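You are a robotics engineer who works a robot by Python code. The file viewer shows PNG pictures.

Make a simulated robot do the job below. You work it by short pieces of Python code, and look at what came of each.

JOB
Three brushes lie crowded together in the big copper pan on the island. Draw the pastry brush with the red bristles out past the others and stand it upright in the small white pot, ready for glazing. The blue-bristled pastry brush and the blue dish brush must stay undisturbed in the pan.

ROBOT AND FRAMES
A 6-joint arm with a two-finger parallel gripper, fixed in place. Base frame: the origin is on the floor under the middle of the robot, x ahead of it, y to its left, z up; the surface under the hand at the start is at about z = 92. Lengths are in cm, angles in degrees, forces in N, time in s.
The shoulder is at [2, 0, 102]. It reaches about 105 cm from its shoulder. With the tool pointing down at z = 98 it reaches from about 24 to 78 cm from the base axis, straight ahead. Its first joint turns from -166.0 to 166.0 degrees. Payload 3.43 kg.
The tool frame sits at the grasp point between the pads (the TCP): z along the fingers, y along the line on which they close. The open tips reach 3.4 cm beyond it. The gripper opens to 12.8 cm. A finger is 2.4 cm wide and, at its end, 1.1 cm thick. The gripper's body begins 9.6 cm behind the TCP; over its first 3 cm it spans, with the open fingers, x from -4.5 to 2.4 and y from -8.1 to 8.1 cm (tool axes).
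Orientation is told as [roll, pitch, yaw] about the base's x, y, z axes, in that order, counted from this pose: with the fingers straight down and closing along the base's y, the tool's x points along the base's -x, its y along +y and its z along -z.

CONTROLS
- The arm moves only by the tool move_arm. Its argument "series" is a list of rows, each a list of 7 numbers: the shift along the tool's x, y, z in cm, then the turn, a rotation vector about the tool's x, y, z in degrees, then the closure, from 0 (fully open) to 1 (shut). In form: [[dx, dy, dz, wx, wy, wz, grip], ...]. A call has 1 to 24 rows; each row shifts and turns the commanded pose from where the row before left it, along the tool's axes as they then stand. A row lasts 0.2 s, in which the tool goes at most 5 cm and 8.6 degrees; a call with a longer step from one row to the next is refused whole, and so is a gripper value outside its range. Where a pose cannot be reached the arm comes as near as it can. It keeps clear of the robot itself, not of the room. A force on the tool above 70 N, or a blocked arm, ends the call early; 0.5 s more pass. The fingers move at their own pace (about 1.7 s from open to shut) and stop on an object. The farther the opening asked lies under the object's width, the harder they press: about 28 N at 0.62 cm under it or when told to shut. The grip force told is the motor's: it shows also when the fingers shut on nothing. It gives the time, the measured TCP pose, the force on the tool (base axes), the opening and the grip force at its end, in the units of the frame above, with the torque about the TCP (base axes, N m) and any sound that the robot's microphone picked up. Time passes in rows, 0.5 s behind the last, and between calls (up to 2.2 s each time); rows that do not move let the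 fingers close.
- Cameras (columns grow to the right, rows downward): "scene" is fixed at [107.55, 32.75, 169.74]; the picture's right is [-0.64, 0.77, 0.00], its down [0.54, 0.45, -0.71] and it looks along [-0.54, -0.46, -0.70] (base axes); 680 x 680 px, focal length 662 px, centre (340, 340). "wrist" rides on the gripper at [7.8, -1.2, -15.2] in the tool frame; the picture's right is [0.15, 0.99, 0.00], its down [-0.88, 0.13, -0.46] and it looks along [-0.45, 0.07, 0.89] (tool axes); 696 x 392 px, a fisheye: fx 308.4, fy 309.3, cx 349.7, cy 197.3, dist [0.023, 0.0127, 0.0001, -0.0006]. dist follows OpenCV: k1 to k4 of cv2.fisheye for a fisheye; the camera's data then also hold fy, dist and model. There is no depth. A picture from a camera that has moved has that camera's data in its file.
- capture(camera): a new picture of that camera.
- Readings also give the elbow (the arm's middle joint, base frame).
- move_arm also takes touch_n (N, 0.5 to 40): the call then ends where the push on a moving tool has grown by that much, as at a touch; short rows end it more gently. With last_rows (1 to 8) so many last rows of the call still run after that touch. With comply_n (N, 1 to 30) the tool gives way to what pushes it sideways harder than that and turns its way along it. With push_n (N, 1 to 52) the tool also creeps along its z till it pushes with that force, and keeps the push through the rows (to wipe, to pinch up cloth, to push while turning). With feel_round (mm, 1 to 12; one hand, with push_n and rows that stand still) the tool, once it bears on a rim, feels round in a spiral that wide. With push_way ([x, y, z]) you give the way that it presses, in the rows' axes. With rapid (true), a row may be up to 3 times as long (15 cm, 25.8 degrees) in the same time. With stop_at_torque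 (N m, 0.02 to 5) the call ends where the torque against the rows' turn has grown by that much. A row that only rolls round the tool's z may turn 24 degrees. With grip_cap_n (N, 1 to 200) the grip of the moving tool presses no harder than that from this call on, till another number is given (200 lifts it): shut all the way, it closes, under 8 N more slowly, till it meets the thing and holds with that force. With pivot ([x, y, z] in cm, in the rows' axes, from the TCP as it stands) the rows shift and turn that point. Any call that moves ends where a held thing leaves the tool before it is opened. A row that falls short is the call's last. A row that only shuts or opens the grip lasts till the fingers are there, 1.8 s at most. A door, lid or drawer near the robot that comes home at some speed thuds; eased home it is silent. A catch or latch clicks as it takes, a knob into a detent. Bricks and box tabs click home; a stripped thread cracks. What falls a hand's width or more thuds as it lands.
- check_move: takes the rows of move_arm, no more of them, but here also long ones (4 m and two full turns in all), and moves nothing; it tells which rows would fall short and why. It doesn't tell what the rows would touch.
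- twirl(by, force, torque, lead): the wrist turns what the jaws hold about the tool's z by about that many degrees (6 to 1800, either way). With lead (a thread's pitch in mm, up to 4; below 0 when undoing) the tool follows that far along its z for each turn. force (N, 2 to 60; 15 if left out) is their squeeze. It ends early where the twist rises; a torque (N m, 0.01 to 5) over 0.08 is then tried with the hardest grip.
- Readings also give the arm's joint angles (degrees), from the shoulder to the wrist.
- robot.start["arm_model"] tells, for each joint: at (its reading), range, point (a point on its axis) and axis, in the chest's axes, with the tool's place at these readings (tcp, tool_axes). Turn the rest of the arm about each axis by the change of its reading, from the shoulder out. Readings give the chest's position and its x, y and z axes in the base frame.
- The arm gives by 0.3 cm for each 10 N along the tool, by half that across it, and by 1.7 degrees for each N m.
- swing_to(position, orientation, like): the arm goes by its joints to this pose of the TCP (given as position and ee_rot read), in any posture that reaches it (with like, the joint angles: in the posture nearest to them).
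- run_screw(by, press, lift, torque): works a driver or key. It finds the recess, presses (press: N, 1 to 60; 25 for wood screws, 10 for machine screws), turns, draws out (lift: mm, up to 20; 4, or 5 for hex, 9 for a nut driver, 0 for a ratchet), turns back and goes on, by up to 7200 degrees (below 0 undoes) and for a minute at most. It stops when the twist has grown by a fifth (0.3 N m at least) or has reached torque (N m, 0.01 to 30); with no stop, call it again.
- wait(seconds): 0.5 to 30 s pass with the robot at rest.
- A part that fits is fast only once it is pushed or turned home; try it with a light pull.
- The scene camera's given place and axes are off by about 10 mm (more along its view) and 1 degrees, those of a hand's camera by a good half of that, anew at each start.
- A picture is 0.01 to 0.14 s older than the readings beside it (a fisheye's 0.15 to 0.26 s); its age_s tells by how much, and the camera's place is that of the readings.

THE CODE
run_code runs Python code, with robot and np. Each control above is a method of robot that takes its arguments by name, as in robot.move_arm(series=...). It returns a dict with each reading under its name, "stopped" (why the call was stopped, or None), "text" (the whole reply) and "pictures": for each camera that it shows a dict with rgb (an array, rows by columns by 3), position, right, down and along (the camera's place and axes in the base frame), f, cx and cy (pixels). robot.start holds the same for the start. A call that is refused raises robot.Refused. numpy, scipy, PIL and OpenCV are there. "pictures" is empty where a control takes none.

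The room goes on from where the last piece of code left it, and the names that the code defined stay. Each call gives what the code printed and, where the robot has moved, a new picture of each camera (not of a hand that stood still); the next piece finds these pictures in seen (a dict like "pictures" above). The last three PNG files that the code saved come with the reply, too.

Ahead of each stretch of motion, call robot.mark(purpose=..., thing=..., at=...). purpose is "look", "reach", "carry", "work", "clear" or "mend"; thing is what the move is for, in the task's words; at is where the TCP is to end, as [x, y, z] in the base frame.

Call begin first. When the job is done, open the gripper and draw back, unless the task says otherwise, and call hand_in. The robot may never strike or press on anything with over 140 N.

Request:
begin()

```text
The code runs in /workdir/runs/start0.
clock: 0.0
position: [35.06, 14.25, 127.87]
ee_rot: [-0.1, 0.1, 0.0]
contact_force: [-0.1, 1.3, 0.8]
moment: [0.0, -0.02, 0.0]
finger_gap: 12.82
grasp_force: 0.0
joint angles: [-23.3, -9.7, 0.0, 89.4, 0.0, 100.3, 23.3]
elbow: [-0.64, -1.07, 141.8]
chest position: [0.02, -0.02, 101.84]
chest axes: [[1.0, 0.0, -0.0002], [0.0, 1.0, 0.0], [0.0002, 0.0, 1.0]]
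at 0 s; pictures: scene, wrist
```

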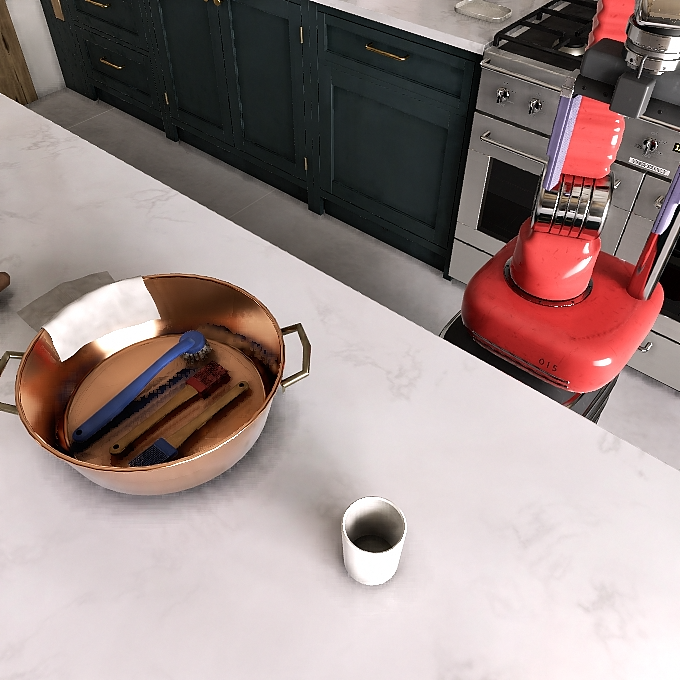

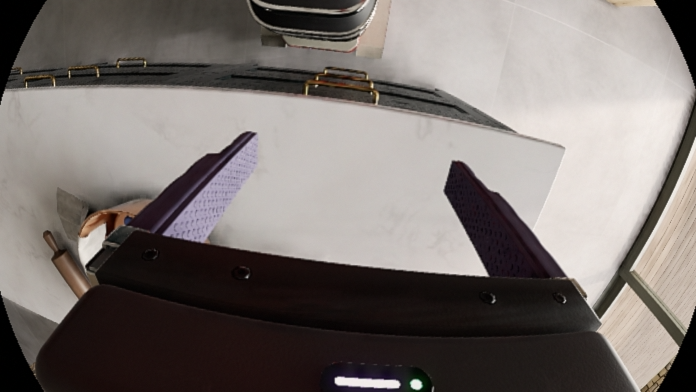

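```python
import numpy as np, cv2
from PIL import Image
s=robot.start
print(s.keys())
for k,v in s.items():
    if k not in('pictures',): print(k,v)
for c,p in s['pictures'].items():
    print(c,{k:v for k,v in p.items() if k!='rgb'})
im=s['pictures']['scene']['rgb']
def crop(im,x0,y0,x1,y1,k,name):
    Image.fromarray(im[y0:y1,x0:x1]).resize(((x1-x0)*k,(y1-y0)*k),Image.BICUBIC).save(name)
crop(im,0,250,320,510,4,'a.png')
crop(im,50,310,270,480,6,'b.png')
crop(im,320,480,430,600,8,'c.png')
```

```text
dict_keys(['stopped', 'text', 'clock', 'position', 'ee_rot', 'contact_force', 'moment', 'finger_gap', 'grasp_force', 'joint angles', 'elbow', 'chest position', 'chest axes', 'pictures', 'arm_model'])
stopped None
text clock: 0.0
position: [35.06, 14.25, 127.87]
ee_rot: [-0.1, 0.1, 0.0]
contact_force: [-0.1, 1.3, 0.8]
moment: [0.0, -0.02, 0.0]
finger_gap: 12.82
grasp_force: 0.0
joint angles: [-23.3, -9.7, 0.0, 89.4, 0.0, 100.3, 23.3]
elbow: [-0.64, -1.07, 141.8]
chest position: [0.02, -0.02, 101.84]
chest axes: [[1.0, 0.0, -0.0002], [0.0, 1.0, 0.0], [0.0002, 0.0, 1.0]]
clock 0.0
position [35.06, 14.25, 127.87]
ee_rot [-0.1, 0.1, 0.0]
contact_force [-0.1, 1.3, 0.8]
moment [0.0, -0.02, 0.0]
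finger_gap 12.82
grasp_force 0.0
joint angles [-23.3, -9.7, 0.0, 89.4, 0.0, 100.3, 23.3]
elbow [-0.64, -1.07, 141.8]
chest position [0.02, -0.02, 101.84]
chest axes [[1.0, 0.0, -0.0002], [0.0, 1.0, 0.0], [0.0002, 0.0, 1.0]]
arm_model {'at': [-23.29, -9.72, 0.0, 89.41, -0.01, 100.3, 23.26], 'range': [[-164.0, 164.0], [-84.0, 118.0], [0.0, 0.0], [2.0, 147.0], [-164.0, 164.0], [-115.0, 115.0], [-172.0, 172.0]], 'point': [[1.99, 0.0, -17.35], [1.98, 0.0, 0.15], [0.13, -0.8, 11.93], [-0.58, -1.1, 40.09], [10.38, 3.61, 46.33], [35.06, 14.23, 51.23], [35.06, 14.23, 44.23]], 'axis': [[0.0002, 0.0, -1.0], [-0.3953, 0.9185, 0.0], [0.0, 0.0, 0.0], [-0.3953, 0.9185, 0.0], [0.9037, 0.3889, 0.1792], [-0.3953, 0.9186, -0.0003], [0.0005, -0.0001, -1.0]], 'slides': [False, False, False, False, False, False, False], 'tcp': [35.07, 14.23, 26.13], 'tool_axes': [[-1.0, -0.0003, -0.0005], [-0.0003, 1.0, -0.0001], [0.0005, -0.0001, -1.0]]}
scene {'position': array([107.55,  32.75, 169.74]), 'right': array([-0.6426,  0.7662,  0.    ]), 'down': array([ 0.5395,  0.4525, -0.7101]), 'along': array([-0.544 , -0.4563, -0.7041]), 'f': 662.4, 'cx': 340.0, 'cy': 340.0, 'age_s': 0.117}
wrist {'position': array([ 27.29,  12.94, 143.22]), 'right': array([-0.1463,  0.9893, -0.0012]), 'down': array([0.8807, 0.1309, 0.4552]), 'along': array([ 0.4504,  0.0656, -0.8904]), 'f': 308.4, 'cx': 349.7, 'cy': 197.3, 'fy': 309.3, 'dist': array([ 0.023 ,  0.0127,  0.0001, -0.0006]), 'model': 'fisheye', 'age_s': 0.205}
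at 0 s; pictures: a.png, b.png, c.png
```

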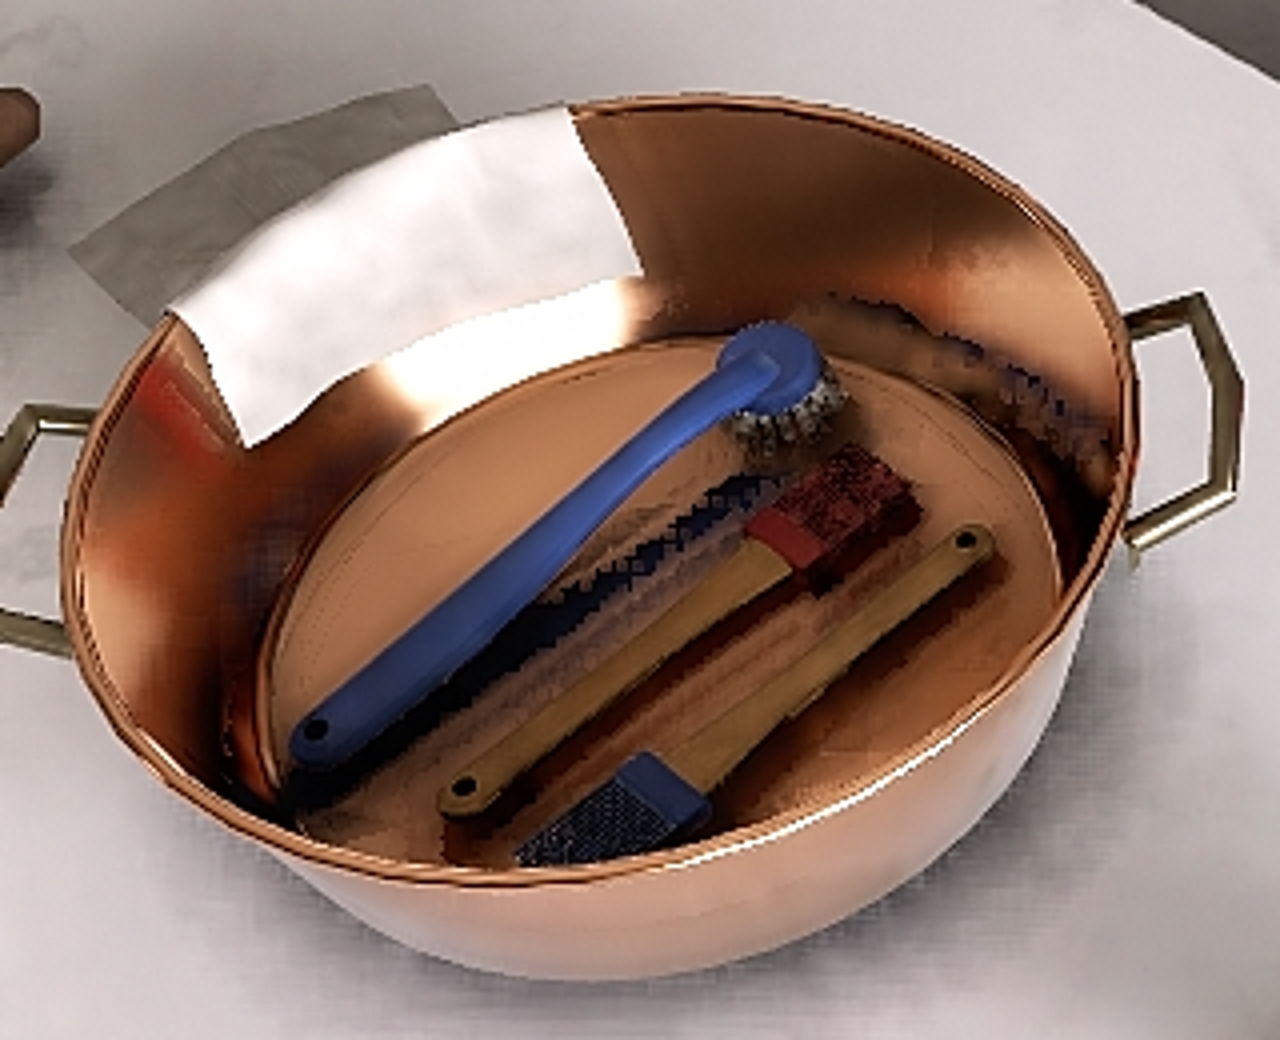

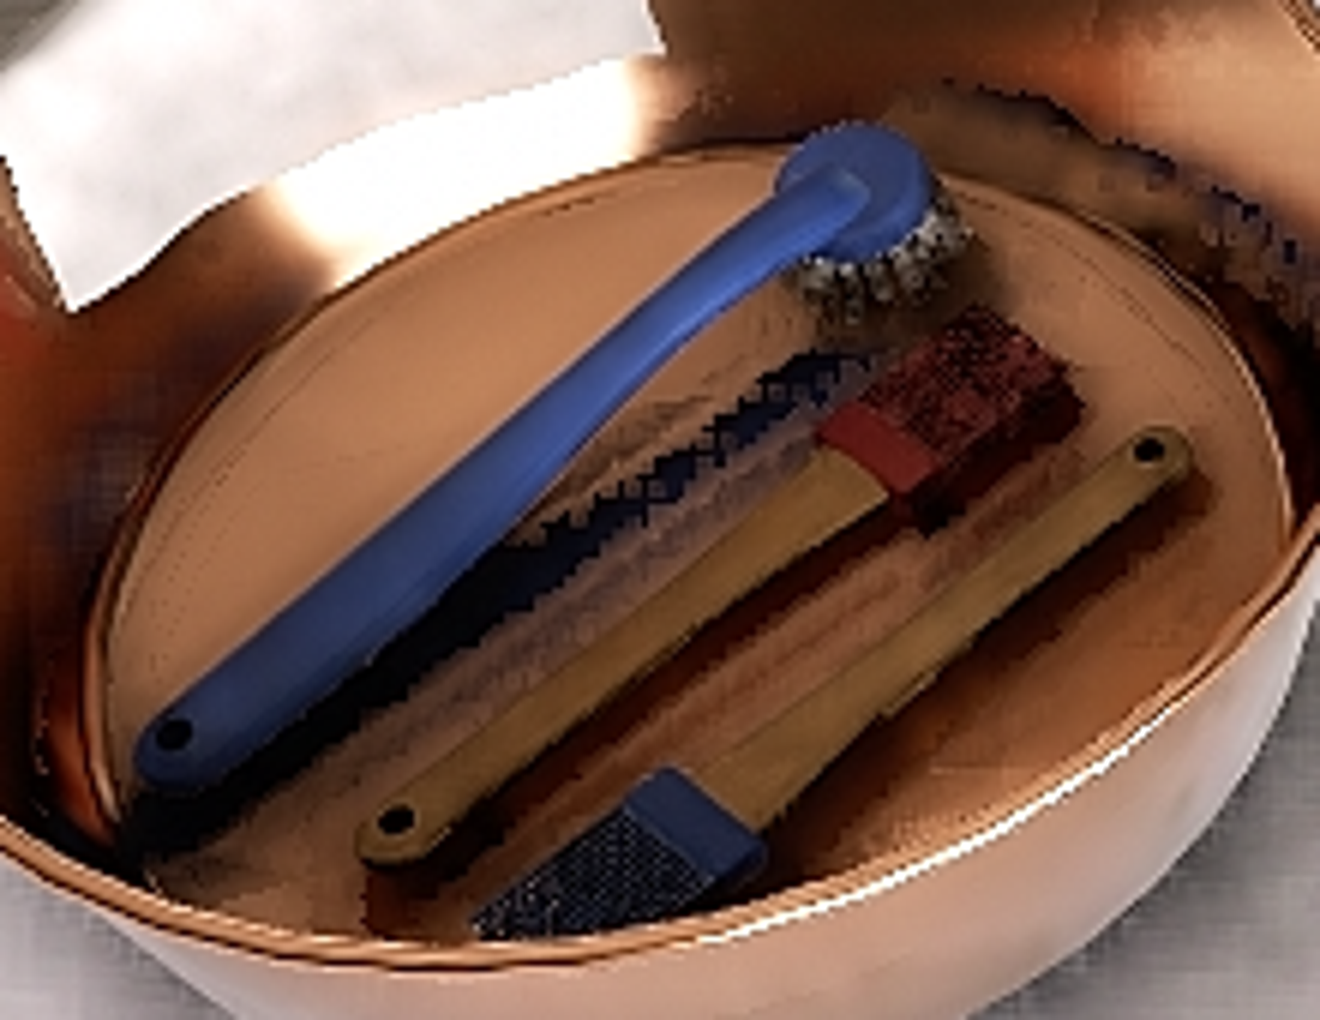

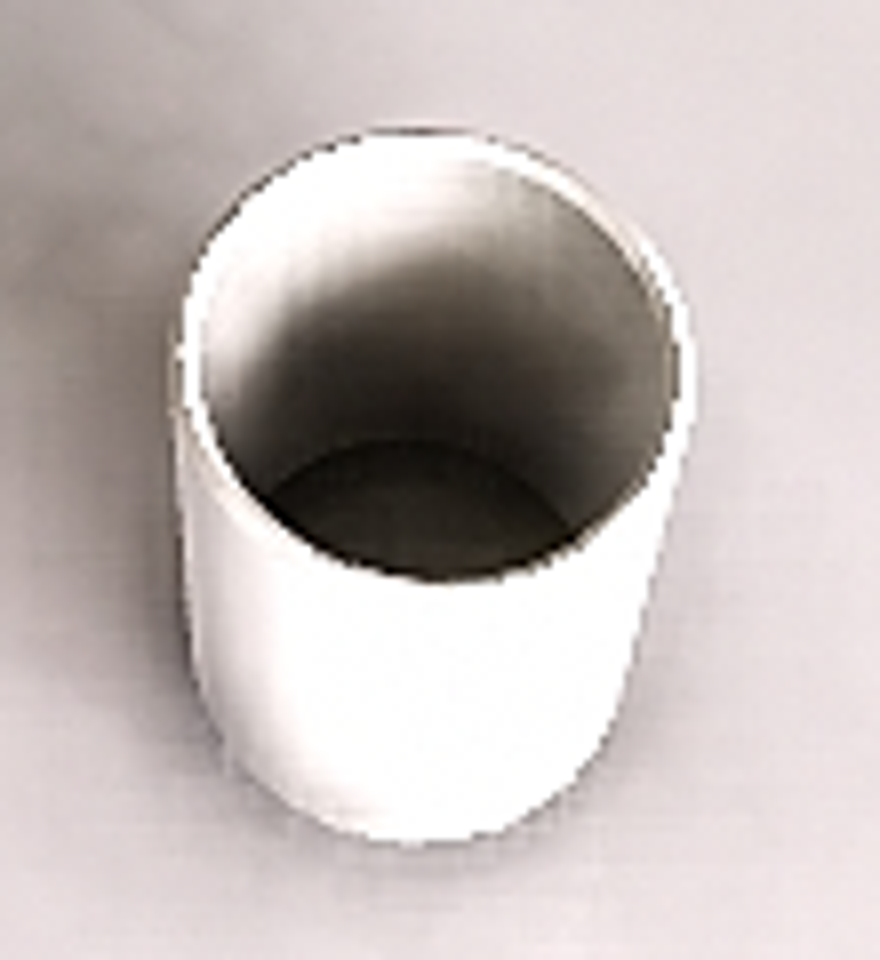

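```python
from scipy.spatial.transform import Rotation as Rot
from scipy.optimize import least_squares
def ray(cam,u,v):
    if cam.get('model')=='fisheye':
        K=np.array([[cam['f'],0,cam['cx']],[0,cam['fy'],cam['cy']],[0,0,1]])
        x=(u-cam['cx'])/cam['f']; y=(v-cam['cy'])/cam['fy']
        td=np.hypot(x,y); k=cam['dist']; t=td
        for i in range(30):
            t=td/(1+k[0]*t**2+k[1]*t**4+k[2]*t**6+k[3]*t**8)
        d=np.array([x/td*np.sin(t),y/td*np.sin(t),np.cos(t)])
    else:
        d=np.array([(u-cam['cx'])/cam['f'],(v-cam['cy'])/cam['f'],1])
    w=d[0]*np.array(cam['right'])+d[1]*np.array(cam['down'])+d[2]*np.array(cam['along'])
    return np.array(cam['position']),w/np.linalg.norm(w)
def onz(cam,u,v,z):
    o,d=ray(cam,u,v); return o+d*(z-o[2])/d[2]
def proj(cam,P):
    P=np.atleast_2d(P)-np.array(cam['position'])
    x=P@cam['right'];y=P@cam['down'];z=P@cam['along']
    if cam.get('model')=='fisheye':
        r=np.hypot(x,y);t=np.arctan2(r,z);k=cam['dist']
        td=t*(1+k[0]*t**2+k[1]*t**4+k[2]*t**6+k[3]*t**8)
        return np.c_[cam['cx']+cam['f']*td*x/r,cam['cy']+cam['fy']*td*y/r]
    return np.c_[cam['cx']+cam['f']*x/z,cam['cy']+cam['f']*y/z]
sc=s['pictures']['scene']; w0=s['pictures']['wrist']
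np.set_printoptions(precision=2,suppress=True)
def B(x,y): return (50+x/6-0.5,310+y/6-0.5)
def A(x,y): return (x/4-.5,250+y/4-.5)
def C(x,y): return (320+x/8-.5,480+y/8-.5)
for n,p in dict(redhole=B(396,821),redend=B(368,850),ferL=B(822,432),ferR=B(905,490),fer2L=B(860,402),fer2R=B(940,455),tipL=B(980,305),tipR=B(1070,370),bluehole=B(1149,450),blferL=B(668,770),blferR=B(762,842),dishhole=B(174,734),dishhead=B(855,185)).items():
    print(n,onz(sc,*p,93),onz(sc,*p,94))
def fitc(pts,z):
    P=np.array([onz(sc,*p,z) for p in pts])[:,:2]
    r=least_squares(lambda q:np.linalg.norm(P-q[:2],axis=1)-q[2],[*P.mean(0),5]);return r.x,np.std(r.fun)
rim=[A(*p) for p in [(700,97),(900,135),(1050,230),(1130,380),(1110,540),(1000,700),(800,820),(500,880),(300,845),(150,760),(68,600),(90,450),(170,320)]]
for z in (98,100,102,104,106): print('rim',z,fitc(rim,z))
bot=[B(*p) for p in [(100,640),(170,460),(330,290),(520,190),(720,145),(1000,185),(1200,320),(1285,500),(110,800)]]
for z in (92,93,94): print('bot',z,fitc(bot,z))
pr=[C(*p) for p in [(420,130),(560,170),(660,260),(697,370),(660,490),(560,570),(450,595),(300,560),(200,450),(180,350),(215,235),(300,160)]]
for z in (98,100,101,102,103,104): print('pot',z,fitc(pr,z))
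pb=[C(*p) for p in [(200,690),(240,770),(320,825),(420,845),(520,820),(590,770),(625,700)]]
print('potb',fitc(pb,92))
crop(w0['rgb'],30,170,230,310,6,'a.png')
```

```text
redhole [ 85.07 -27.6   93.  ] [ 85.37 -26.81  94.  ]
redend [ 86.   -27.41  93.  ] [ 86.29 -26.63  94.  ]
ferL [ 70.51 -29.32  93.  ] [ 71.   -28.51  94.  ]
ferR [ 70.46 -26.19  93.  ] [ 70.94 -25.42  94.  ]
fer2L [ 69.19 -29.37  93.  ] [ 69.69 -28.56  94.  ]
fer2R [ 69.09 -26.4   93.  ] [ 69.59 -25.63  94.  ]
tipL [ 64.83 -29.57  93.  ] [ 65.39 -28.76  94.  ]
tipR [ 64.91 -26.01  93.  ] [ 65.46 -25.25  94.  ]
bluehole [ 65.52 -22.41  93.  ] [ 66.07 -21.69  94.  ]
blferL [ 79.99 -23.85  93.  ] [ 80.35 -23.12  94.  ]
blferR [ 79.92 -20.51  93.  ] [ 80.28 -19.82  94.  ]
dishhole [ 86.94 -33.81  93.  ] [ 87.21 -32.94  94.  ]
dishhead [ 63.96 -35.58  93.  ] [ 64.53 -34.69  94.  ]
rim 98 (array([ 73.12, -32.58,  19.56]), np.float64(0.23961809399233389))
rim 100 (array([ 74.08, -30.76,  19.02]), np.float64(0.2329379129498921))
rim 102 (array([ 75.04, -28.94,  18.47]), np.float64(0.2262577319074541))
rim 104 (array([ 76.  , -27.12,  17.93]), np.float64(0.21957755086501327))
rim 106 (array([ 76.96, -25.3 ,  17.38]), np.float64(0.21289736982257212))
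bot 92 (array([ 74.75, -29.52,  14.7 ]), np.float64(0.18367677654975575))
bot 93 (array([ 75.17, -28.72,  14.52]), np.float64(0.18131407039398503))
bot 94 (array([ 75.59, -27.91,  14.33]), np.float64(0.17895136423821162))
pot 98 (array([73.57,  9.56,  3.87]), np.float64(0.03736312147925947))
pot 100 (array([74.51, 10.21,  3.76]), np.float64(0.036321495566820364))
pot 101 (array([74.99, 10.53,  3.71]), np.float64(0.035800682610601015))
pot 102 (array([75.46, 10.85,  3.65]), np.float64(0.03527986965437911))
pot 103 (array([75.93, 11.18,  3.6 ]), np.float64(0.03475905669815587))
pot 104 (array([76.41, 11.5 ,  3.55]), np.float64(0.03423824374193786))
potb (array([74.73, 10.26,  3.47]), np.float64(0.02892190963786624))
at 0 s; pictures: a.png
```

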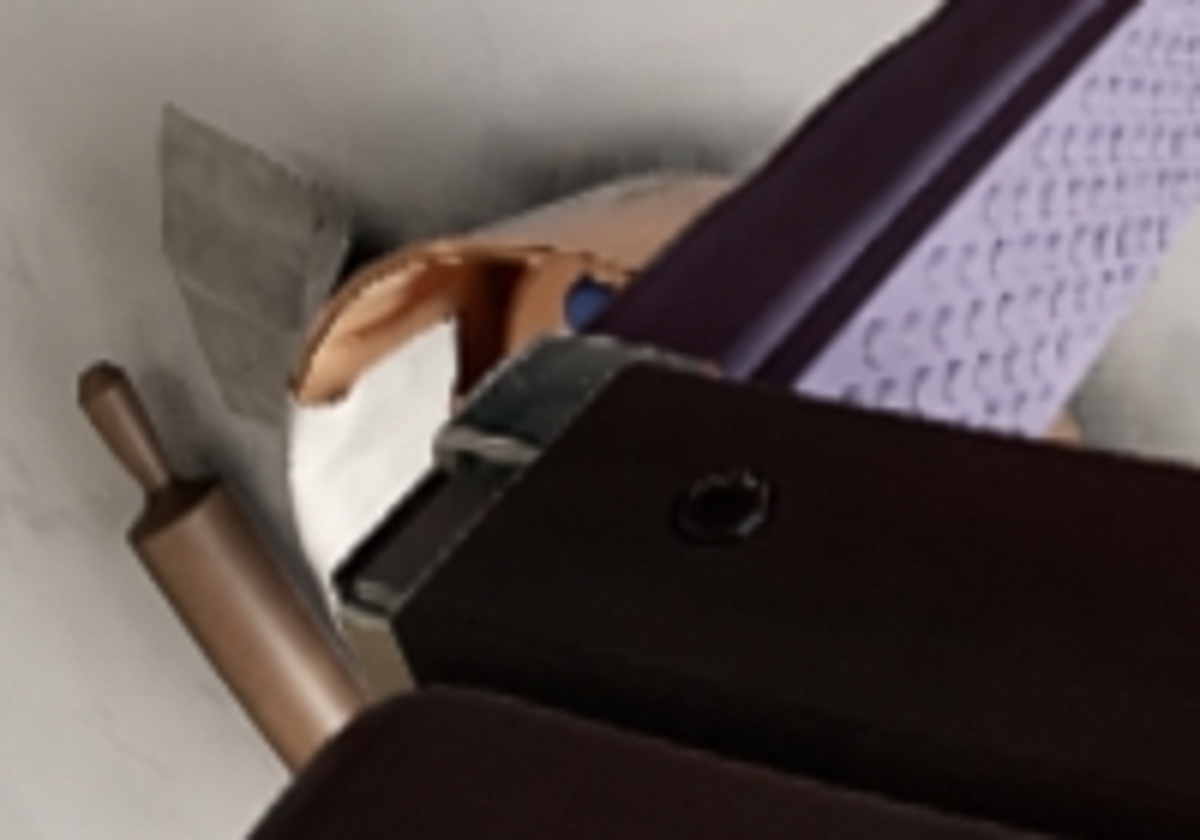

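```python
from scipy.spatial.transform import Slerp
R0=np.diag([-1.,1,-1])
def Rof(e): return Rot.from_euler('xyz',e,degrees=True).as_matrix()@R0
def eof(R): return Rot.from_matrix(R@R0).as_euler('xyz',degrees=True)
def pose(r): return np.array(r['position'],float),Rof(r['ee_rot'])
def rows_from(p,R,path):
    out=[]
    for q,Q,g in path:
        d=R.T@(q-p); w=Rot.from_matrix(R.T@Q).as_rotvec(degrees=True)
        out.append([*map(float,d),*map(float,w),float(g)]); p,R=q,Q
    return out
def ease(n,a=0.25):
    t=(np.arange(n)+.5)/n; v=np.minimum(1,np.minimum(t,1-t)/a); v=np.sin(v*np.pi/2); return np.cumsum(v)/v.sum()
def line(p,R,q,Q,g0,g1,n):
    sl=Slerp([0,1],Rot.from_matrix([R,Q]))
    return [(p+(q-p)*u,sl(min(u,1)).as_matrix(),g0+(g1-g0)*min(1,u)) for u in ease(n)]
def mx(rows):
    a=np.array(rows); return np.linalg.norm(a[:,:3],axis=1).max(),np.linalg.norm(a[:,3:6],axis=1).max()
am=s['arm_model']; chest=np.array(s['chest position'])
def fk(q,pts=False):
    T=np.eye(4); P=[]
    for i in range(7):
        a=np.array(am['axis'][i]); p=np.array(am['point'][i])
        P.append(T[:3,:3]@p+T[:3,3]+chest)
        if np.linalg.norm(a)<.1: continue
        M=np.eye(4); M[:3,:3]=Rot.from_rotvec(a/np.linalg.norm(a)*np.radians(q[i]-am['at'][i])).as_matrix(); M[:3,3]=p-M[:3,:3]@p
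        T=T@M
    p=T[:3,:3]@np.array(am['tcp'])+T[:3,3]+chest; R=T[:3,:3]@np.array(am['tool_axes']).T
    return (p,R,np.array(P)) if pts else (p,R)
def ik(p,R,q0):
    idx=[0,1,3,4,5,6]
    def f(x):
        q=np.zeros(7);q[idx]=x;a,b=fk(q);return np.r_[a-p,30*Rot.from_matrix(b.T@R).as_rotvec()]
    r=least_squares(f,np.array(q0)[idx]);q=np.zeros(7);q[idx]=r.x;return q,np.linalg.norm(r.fun)
p0,Rs=pose(s)
Rg=Rof([0,-16,0]); pg=np.array([72.6,-27.5,96.2])
qg,e=ik(pg,Rg,s['joint angles']);print(qg,e)
pre=pg-20*Rg[:,2]; print(pre,ik(pre,Rg,qg))
print(robot.check_move(series=rows_from(p0,Rs,[(pre,Rg,.7),(pg,Rg,.7)]))['text'])
lift=pg+[-2,0,20]
for phi in (20,40,60,80):
    Rf=Rot.from_euler('z',phi+180,degrees=True).as_matrix()@Rot.from_euler('y',90-8,degrees=True).as_matrix()@Rg
    pf=np.array([74.7,10.3,117])-3*Rf[:,2]
    print('phi',phi,Rf[:,2],Rf[:,0],np.degrees(Rot.from_matrix(Rg.T@Rf).magnitude()))
    q=qg
    for a,b,g in line(lift,Rg,pf,Rf,1,1,10)+[(pf-[0,0,12],Rf,1)]:
        q,e=ik(a,b,q);print('  ',q,round(e,2),fk(q,True)[2][5])
```

```text
[ 23.34  42.51   0.    65.11   7.41  57.86 -26.49] 2.6210901282850194e-10
[ 67.09 -27.5  115.43] (array([ 25.28,  31.81,   0.  ,  55.62,   6.91,  78.13, -25.85]), np.float64(2.4697997188657795e-14))
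every row is in reach
phi 20 [ 0.86  0.31 -0.41] [0.38 0.14 0.91] 164.9390002002133
   [ 23.72  40.22   0.    40.23   8.57  86.47 -18.07] 0.0 [ 63.99 -27.27 140.45]
   [23.16 40.47  0.   39.93 14.79 89.49 -3.14] 0.0 [ 64.36 -26.71 140.36]
   [22.61 37.85  0.   45.69 23.28 87.81 14.21] 0.0 [ 63.9  -25.81 139.5 ]
   [21.83 33.13  0.   55.79 32.07 81.66 29.65] 0.0 [ 62.52 -24.28 137.93]
   [20.41 27.54  0.   67.58 41.02 72.68 43.25] 0.0 [ 60.41 -21.77 135.88]
   [17.87 21.79  0.   79.44 50.29 61.72 55.45] 0.0 [ 57.84 -18.04 133.62]
   [13.71 16.38  0.   90.23 60.12 49.07 66.76] 0.0 [ 55.14 -13.   131.45]
   [ 7.5  11.92  0.   98.83 70.71 34.69 77.53] 0.0 [ 52.68  -6.71 129.67]
   [  0.96   9.5    0.   103.42  80.19  21.81  85.66] 0.0 [ 51.07  -0.86 128.68]
   [ -1.83   8.96   0.   104.47  84.32  16.64  88.32] 0.0 [ 50.58   1.52 128.43]
   [ -1.83  16.53   0.   113.24 130.39  21.97  39.86] 0.0 [ 50.58   1.52 116.43]
phi 40 [ 0.7   0.59 -0.41] [0.31 0.26 0.91] 150.08222513263587
   [ 23.56  40.93   0.    38.88   8.05  87.55 -18.39] 0.0 [ 64.27 -27.19 140.52]
   [22.66 43.77  0.   33.64 13.16 94.28 -3.98] 0.0 [ 65.45 -26.53 140.67]
   [21.89 44.35  0.   33.4  20.89 97.32 13.53] 0.0 [ 66.12 -25.79 140.13]
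   [21.21 41.33  0.   40.62 29.19 94.42 29.32] 0.0 [ 65.87 -24.82 138.87]
   [20.31 36.52  0.   51.48 37.59 87.86 42.99] 0.0 [ 64.75 -23.26 137.04]
   [18.86 31.12  0.   63.41 46.15 79.14 54.85] 0.0 [ 62.91 -20.84 134.85]
   [16.48 25.66  0.   75.19 55.13 68.91 65.3 ] 0.0 [ 60.54 -17.35 132.55]
   [12.78 20.49  0.   85.96 64.86 57.39 74.67] 0.0 [ 57.92 -12.71 130.39]
   [ 8.56 16.78  0.   93.38 73.59 47.1  81.52] 0.0 [ 55.81  -8.13 128.9 ]
   [ 6.63 15.54  0.   95.79 77.2  42.93 83.94] 0.0 [ 55.04  -6.2  128.43]
   [  6.63  22.36   0.   104.5   94.36  41.77  60.86] 0.0 [ 55.03  -6.2  116.43]
phi 60 [ 0.46  0.79 -0.41] [0.2  0.35 0.91] 135.66014356679037
   [ 23.4   41.55   0.    37.71   7.54  88.44 -18.78] 0.0 [ 64.52 -27.09 140.58]
   [22.11 47.47  0.   26.52 11.56 99.13 -5.08] 0.0 [ 66.44 -26.21 140.91]
   [ 21.    55.65   0.    11.44  19.13 110.56  13.71] 0.25 [ 67.88 -25.33 140.51]
   [ 20.19  56.49   0.    11.44  27.83 112.35  31.38] 0.28 [ 68.76 -24.58 139.47]
   [ 19.39  64.84   0.    -3.23  39.03 117.44  53.96] 0.0 [ 69.14 -23.67 137.93]
   [ 18.43  73.43   0.   -18.37  50.27 117.97  78.03] 0.0 [ 68.36 -22.14 135.81]
   [ 17.01  81.14   0.   -31.87  58.57 113.98 100.86] 0.0 [ 66.83 -19.87 133.42]
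   [ 14.87  88.23   0.   -44.37  62.41 107.11 121.87] 0.0 [ 64.7  -16.69 130.97]
   [ 12.4   93.38   0.   -53.63  61.9  100.51 137.78] 0.0 [ 62.68 -13.37 129.09]
   [ 11.24  95.18   0.   -56.91  60.85  97.91 143.7 ] 0.0 [ 61.87 -11.93 128.43]
   [ 11.24 109.87   0.   -66.02  60.29  95.16 138.8 ] 0.0 [ 61.87 -11.93 116.43]
phi 80 [ 0.16  0.9  -0.41] [0.07 0.4  0.91] 121.95959684204341
   [ 23.23  42.06   0.    36.74   7.04  89.15 -19.21] 0.0 [ 64.73 -26.96 140.63]
   [ 21.52  53.28   0.    15.16  10.07 105.75  -6.1 ] 0.0 [ 67.3  -25.79 141.1 ]
   [ 20.03  55.72   0.    11.44  16.18 112.02   9.49] 1.44 [ 68.35 -24.22 140.41]
   [ 18.99  56.63   0.    11.44  24.31 115.05  25.5 ] 2.32 [ 69.35 -23.21 139.28]
   [ 18.15  57.87   0.    11.44  33.79 116.34  42.02] 2.46 [ 70.43 -22.47 137.74]
   [ 17.22  59.33   0.    11.44  43.55 115.73  58.41] 1.82 [ 71.63 -21.62 135.9 ]
   [ 15.99  60.86   0.    11.44  52.55 113.26  73.95] 0.42 [ 72.92 -20.37 133.94]
   [ 14.55  75.18   0.   -14.4   64.66 113.49 100.48] 0.0 [ 72.29 -18.29 131.43]
   [ 13.05  82.79   0.   -27.6   70.32 108.36 117.61] 0.0 [ 70.88 -16.   129.25]
   [ 12.35  85.34   0.   -31.98  71.59 105.85 123.56] 0.0 [ 70.24 -14.98 128.43]
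   [ 12.35 100.18   0.   -43.49  70.73 104.77 120.3 ] 0.0 [ 70.24 -14.98 116.43]
at 0 s; pictures: scene, wrist
```

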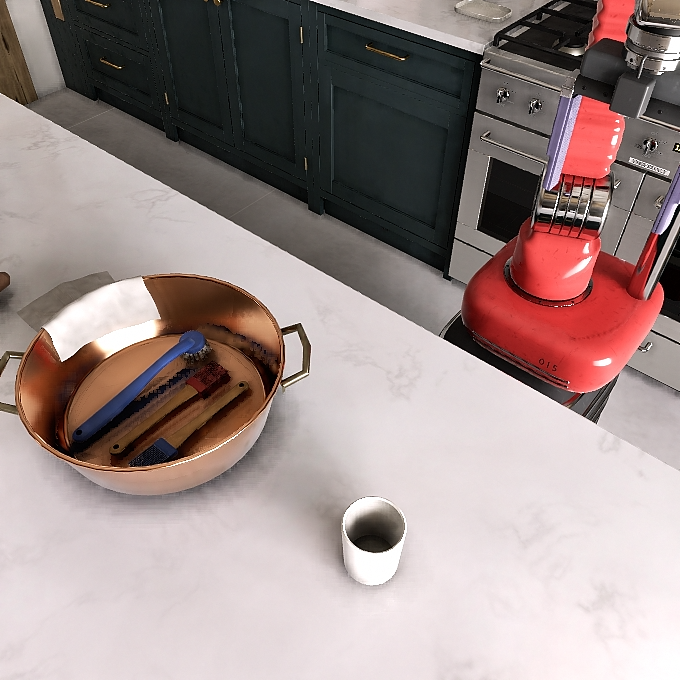

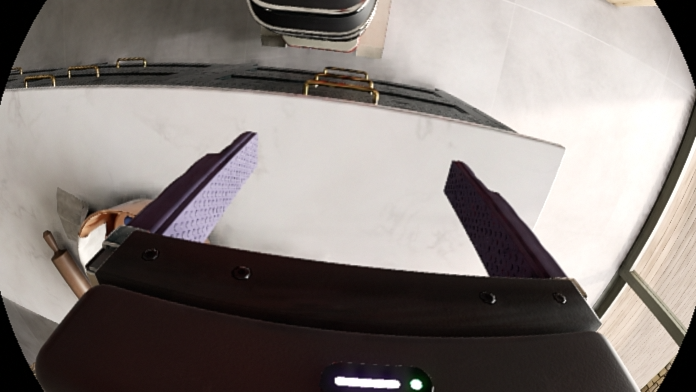

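```python
pre=pg-18*Rg[:,2]
rows=rows_from(p0,Rs,line(p0,Rs,pre,Rg,0,.69,17));print(mx(rows))
robot.mark(purpose='reach',thing='pastry brush with the red bristles',at=[float(x) for x in pre])
r1=robot.move_arm(series=rows);print(r1['text'])
w1=robot.capture(camera='wrist')['pictures']['wrist'];s1=robot.capture(camera='scene')['pictures']['scene']
crop(w1['rgb'],0,0,696,392,2,'a.png')
```

```text
(np.float64(3.936222839154995), np.float64(1.1549678477984264))
clock: 4.5
position: [67.52, -27.23, 113.46]
ee_rot: [-0.1, -16.0, 0.0]
contact_force: [0.5, -0.9, 0.2]
moment: [0.02, 0.0, 0.0]
finger_gap: 4.14
grasp_force: 0.0
joint angles: [25.0, 31.9, 0.0, 57.9, 6.9, 75.7, -25.9]
elbow: [24.39, -10.32, 133.61]
joints allow a turn about the tool's z of: [190.0, -140.0]
chest position: [0.04, -0.02, 101.84]
chest axes: [[1.0, 0.0, -0.0004], [0.0, 1.0, 0.0], [0.0004, 0.0, 1.0]]
at 5 s; pictures: scene, wrist, a.png
```

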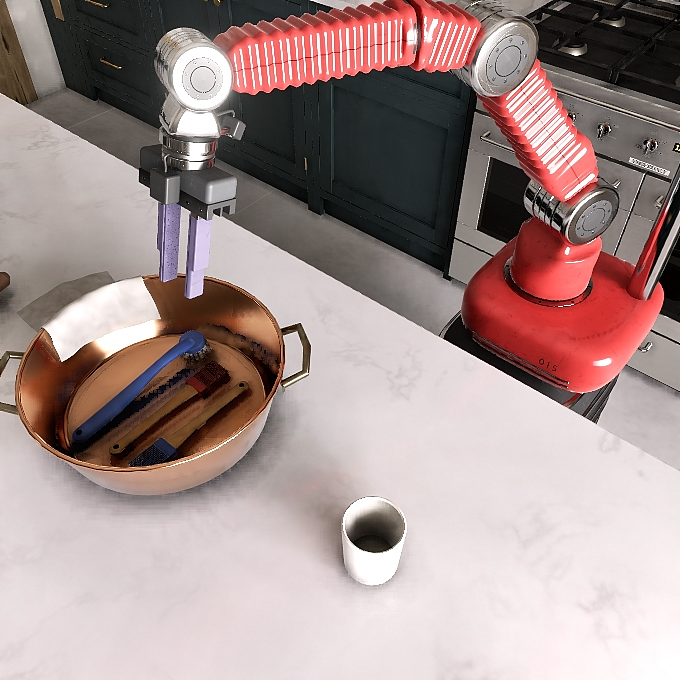

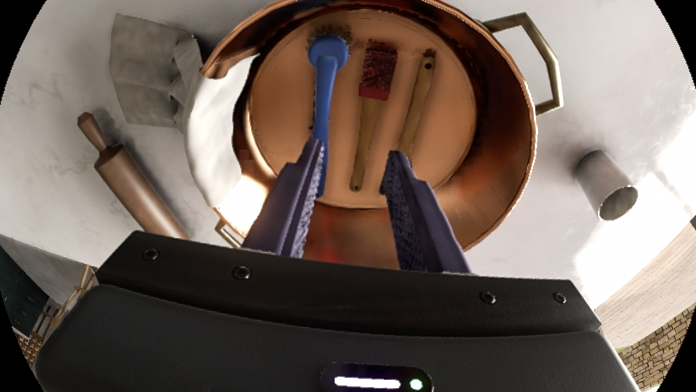

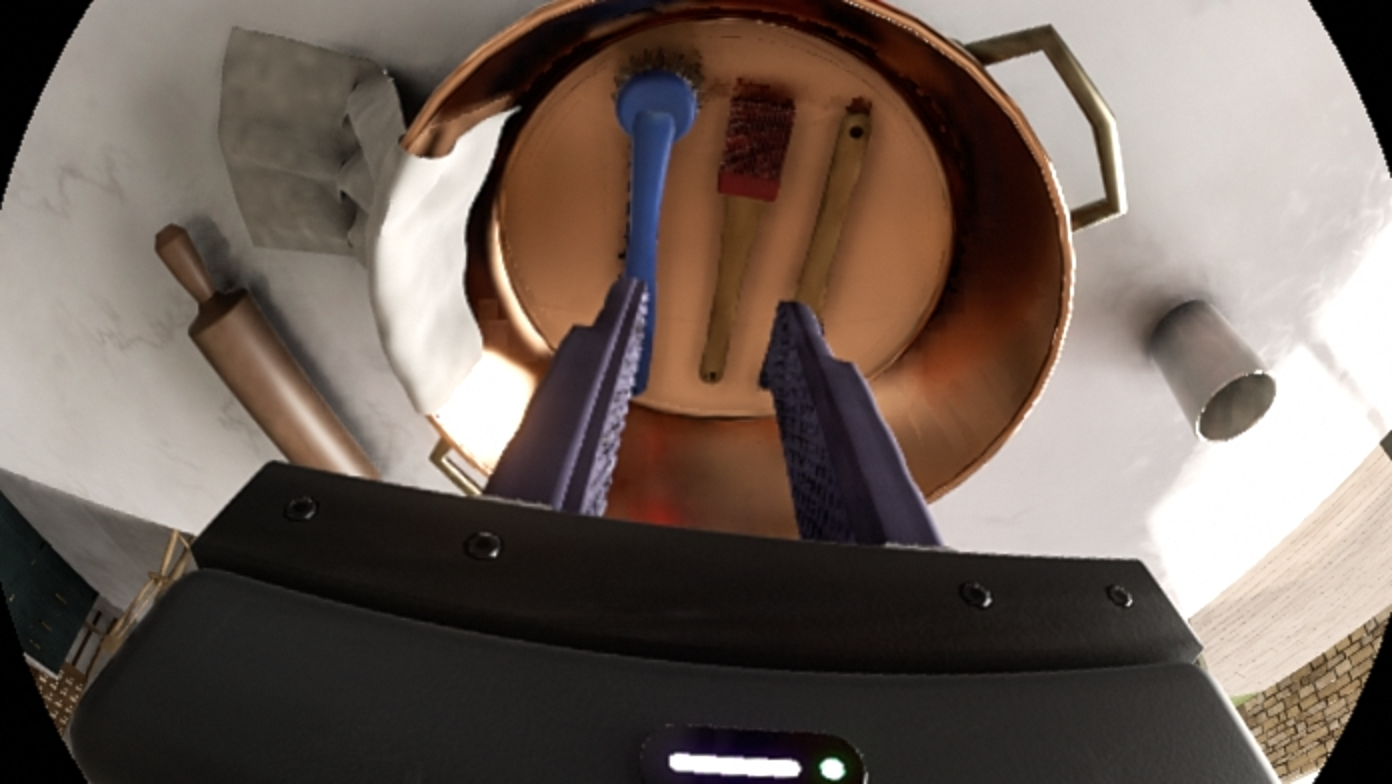

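```python
def avg(c,n=5):
    ps=[robot.capture(camera=c)['pictures'][c] for i in range(n)]
    p=dict(ps[-1]);p['rgb']=np.mean([x['rgb'] for x in ps],0).astype(np.uint8);return p
def gam(im,g=.65): return (255*(im/255.)**g).astype(np.uint8)
def cropm(cam,x0,y0,x1,y1,k,name,P=None,g=.7):
    im=np.array(Image.fromarray(gam(cam['rgb'],g)[y0:y1,x0:x1]).resize(((x1-x0)*k,(y1-y0)*k),Image.BICUBIC))
    if P is not None:
        for u,v in proj(cam,P): cv2.circle(im,(int((u+.5-x0)*k),int((v+.5-y0)*k)),3,(0,255,0),-1)
    Image.fromarray(im).save(name)
def tips(r):
    p,R=pose(r);g=r['finger_gap']/2
    return np.array([p+R@[x,sg*y,3.4] for sg in(-1,1) for x in(-1.2,1.2) for y in (g,g+1.1)])
cropm(w1,280,20,450,210,6,'a.png',tips(r1))
cropm(s1,130,110,260,310,6,'b.png',np.vstack([tips(r1),w1['position']]))
cropm(w1,560,135,650,235,10,'c.png',g=1)
print({k:v for k,v in w1.items() if k!='rgb'})
```

```text
{'position': array([ 55.83, -28.6 , 126.15]), 'right': array([-0.14,  0.99, -0.04]), 'down': array([0.72, 0.13, 0.68]), 'along': array([ 0.68,  0.07, -0.73]), 'f': 308.4, 'cx': 349.7, 'cy': 197.3, 'fy': 309.3, 'dist': array([ 0.02,  0.01,  0.  , -0.  ]), 'model': 'fisheye', 'age_s': 0.222}
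at 5 s; pictures: a.png, b.png, c.png
```

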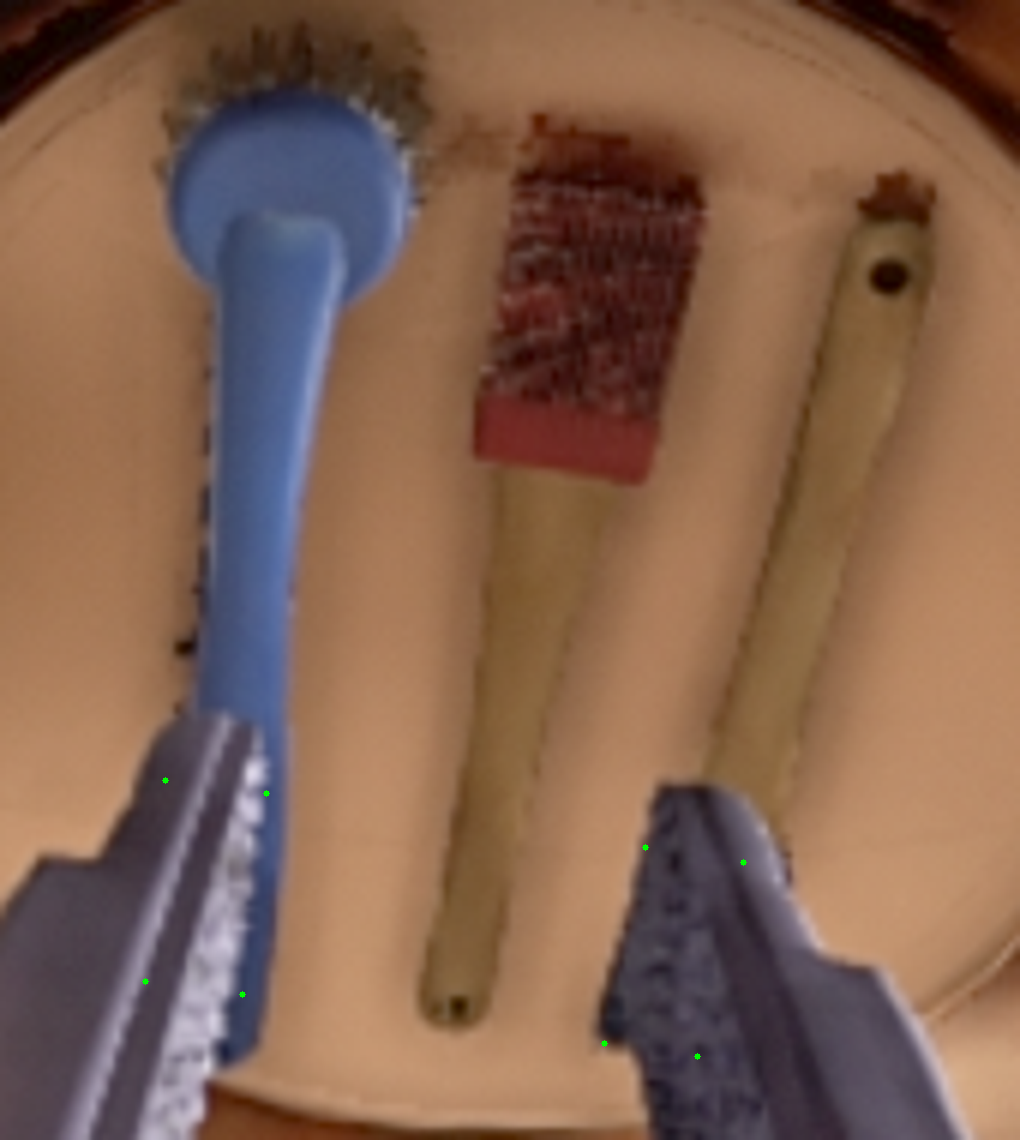

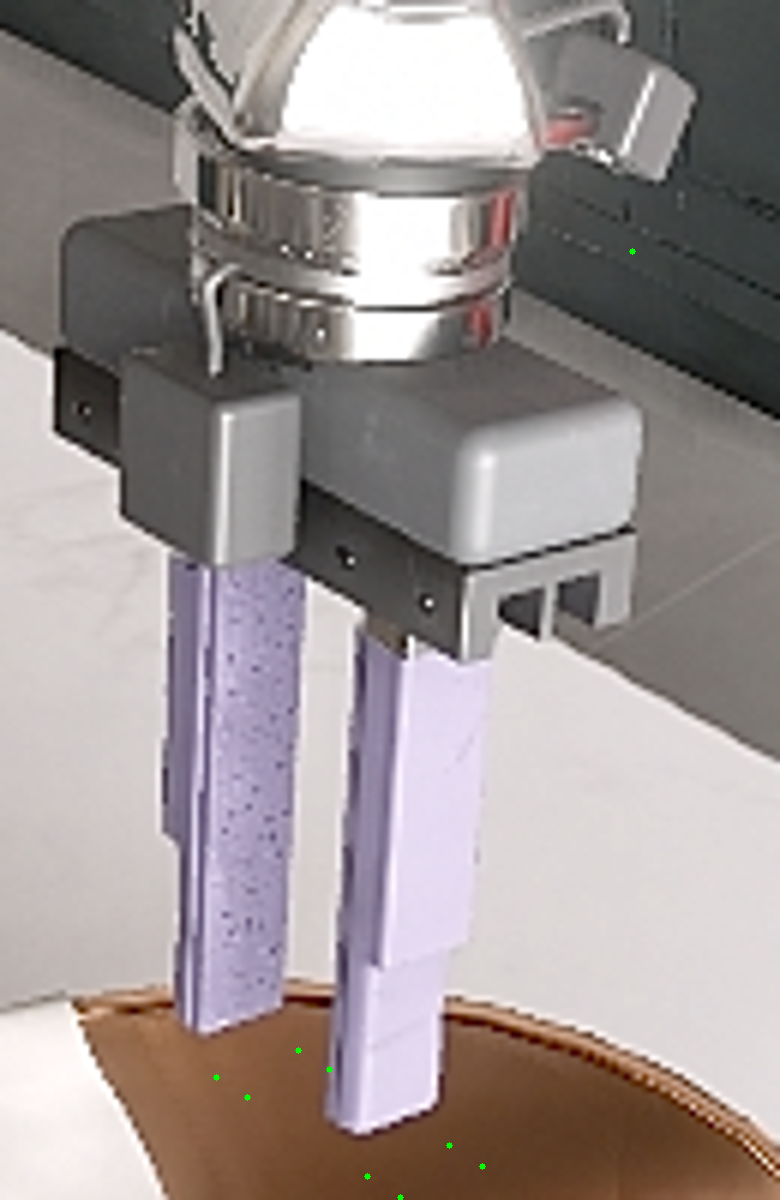

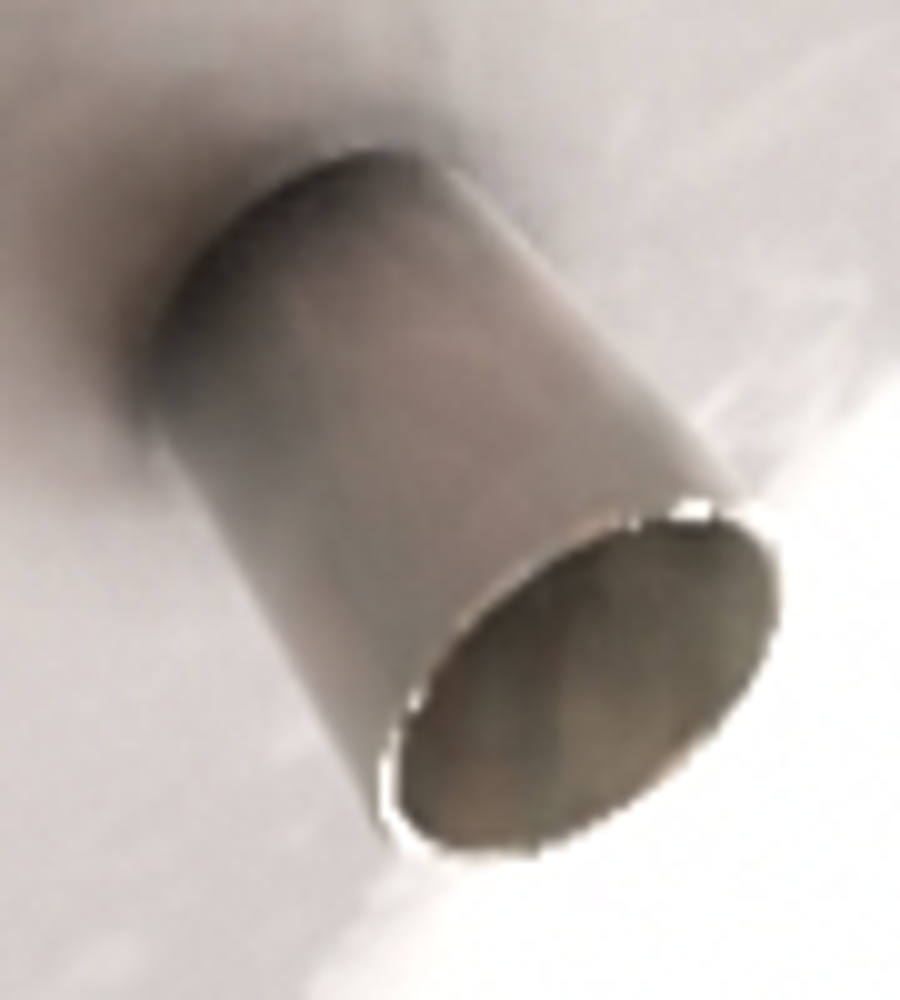

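```python
cropm(w0,200,110,500,210,4,'a.png',tips(s))
cropm(sc,520,140,680,260,7,'b.png',tips(s))
cropm(w1,470,0,590,130,8,'c.png')
```

```text
at 5 s; pictures: a.png, b.png, c.png
```

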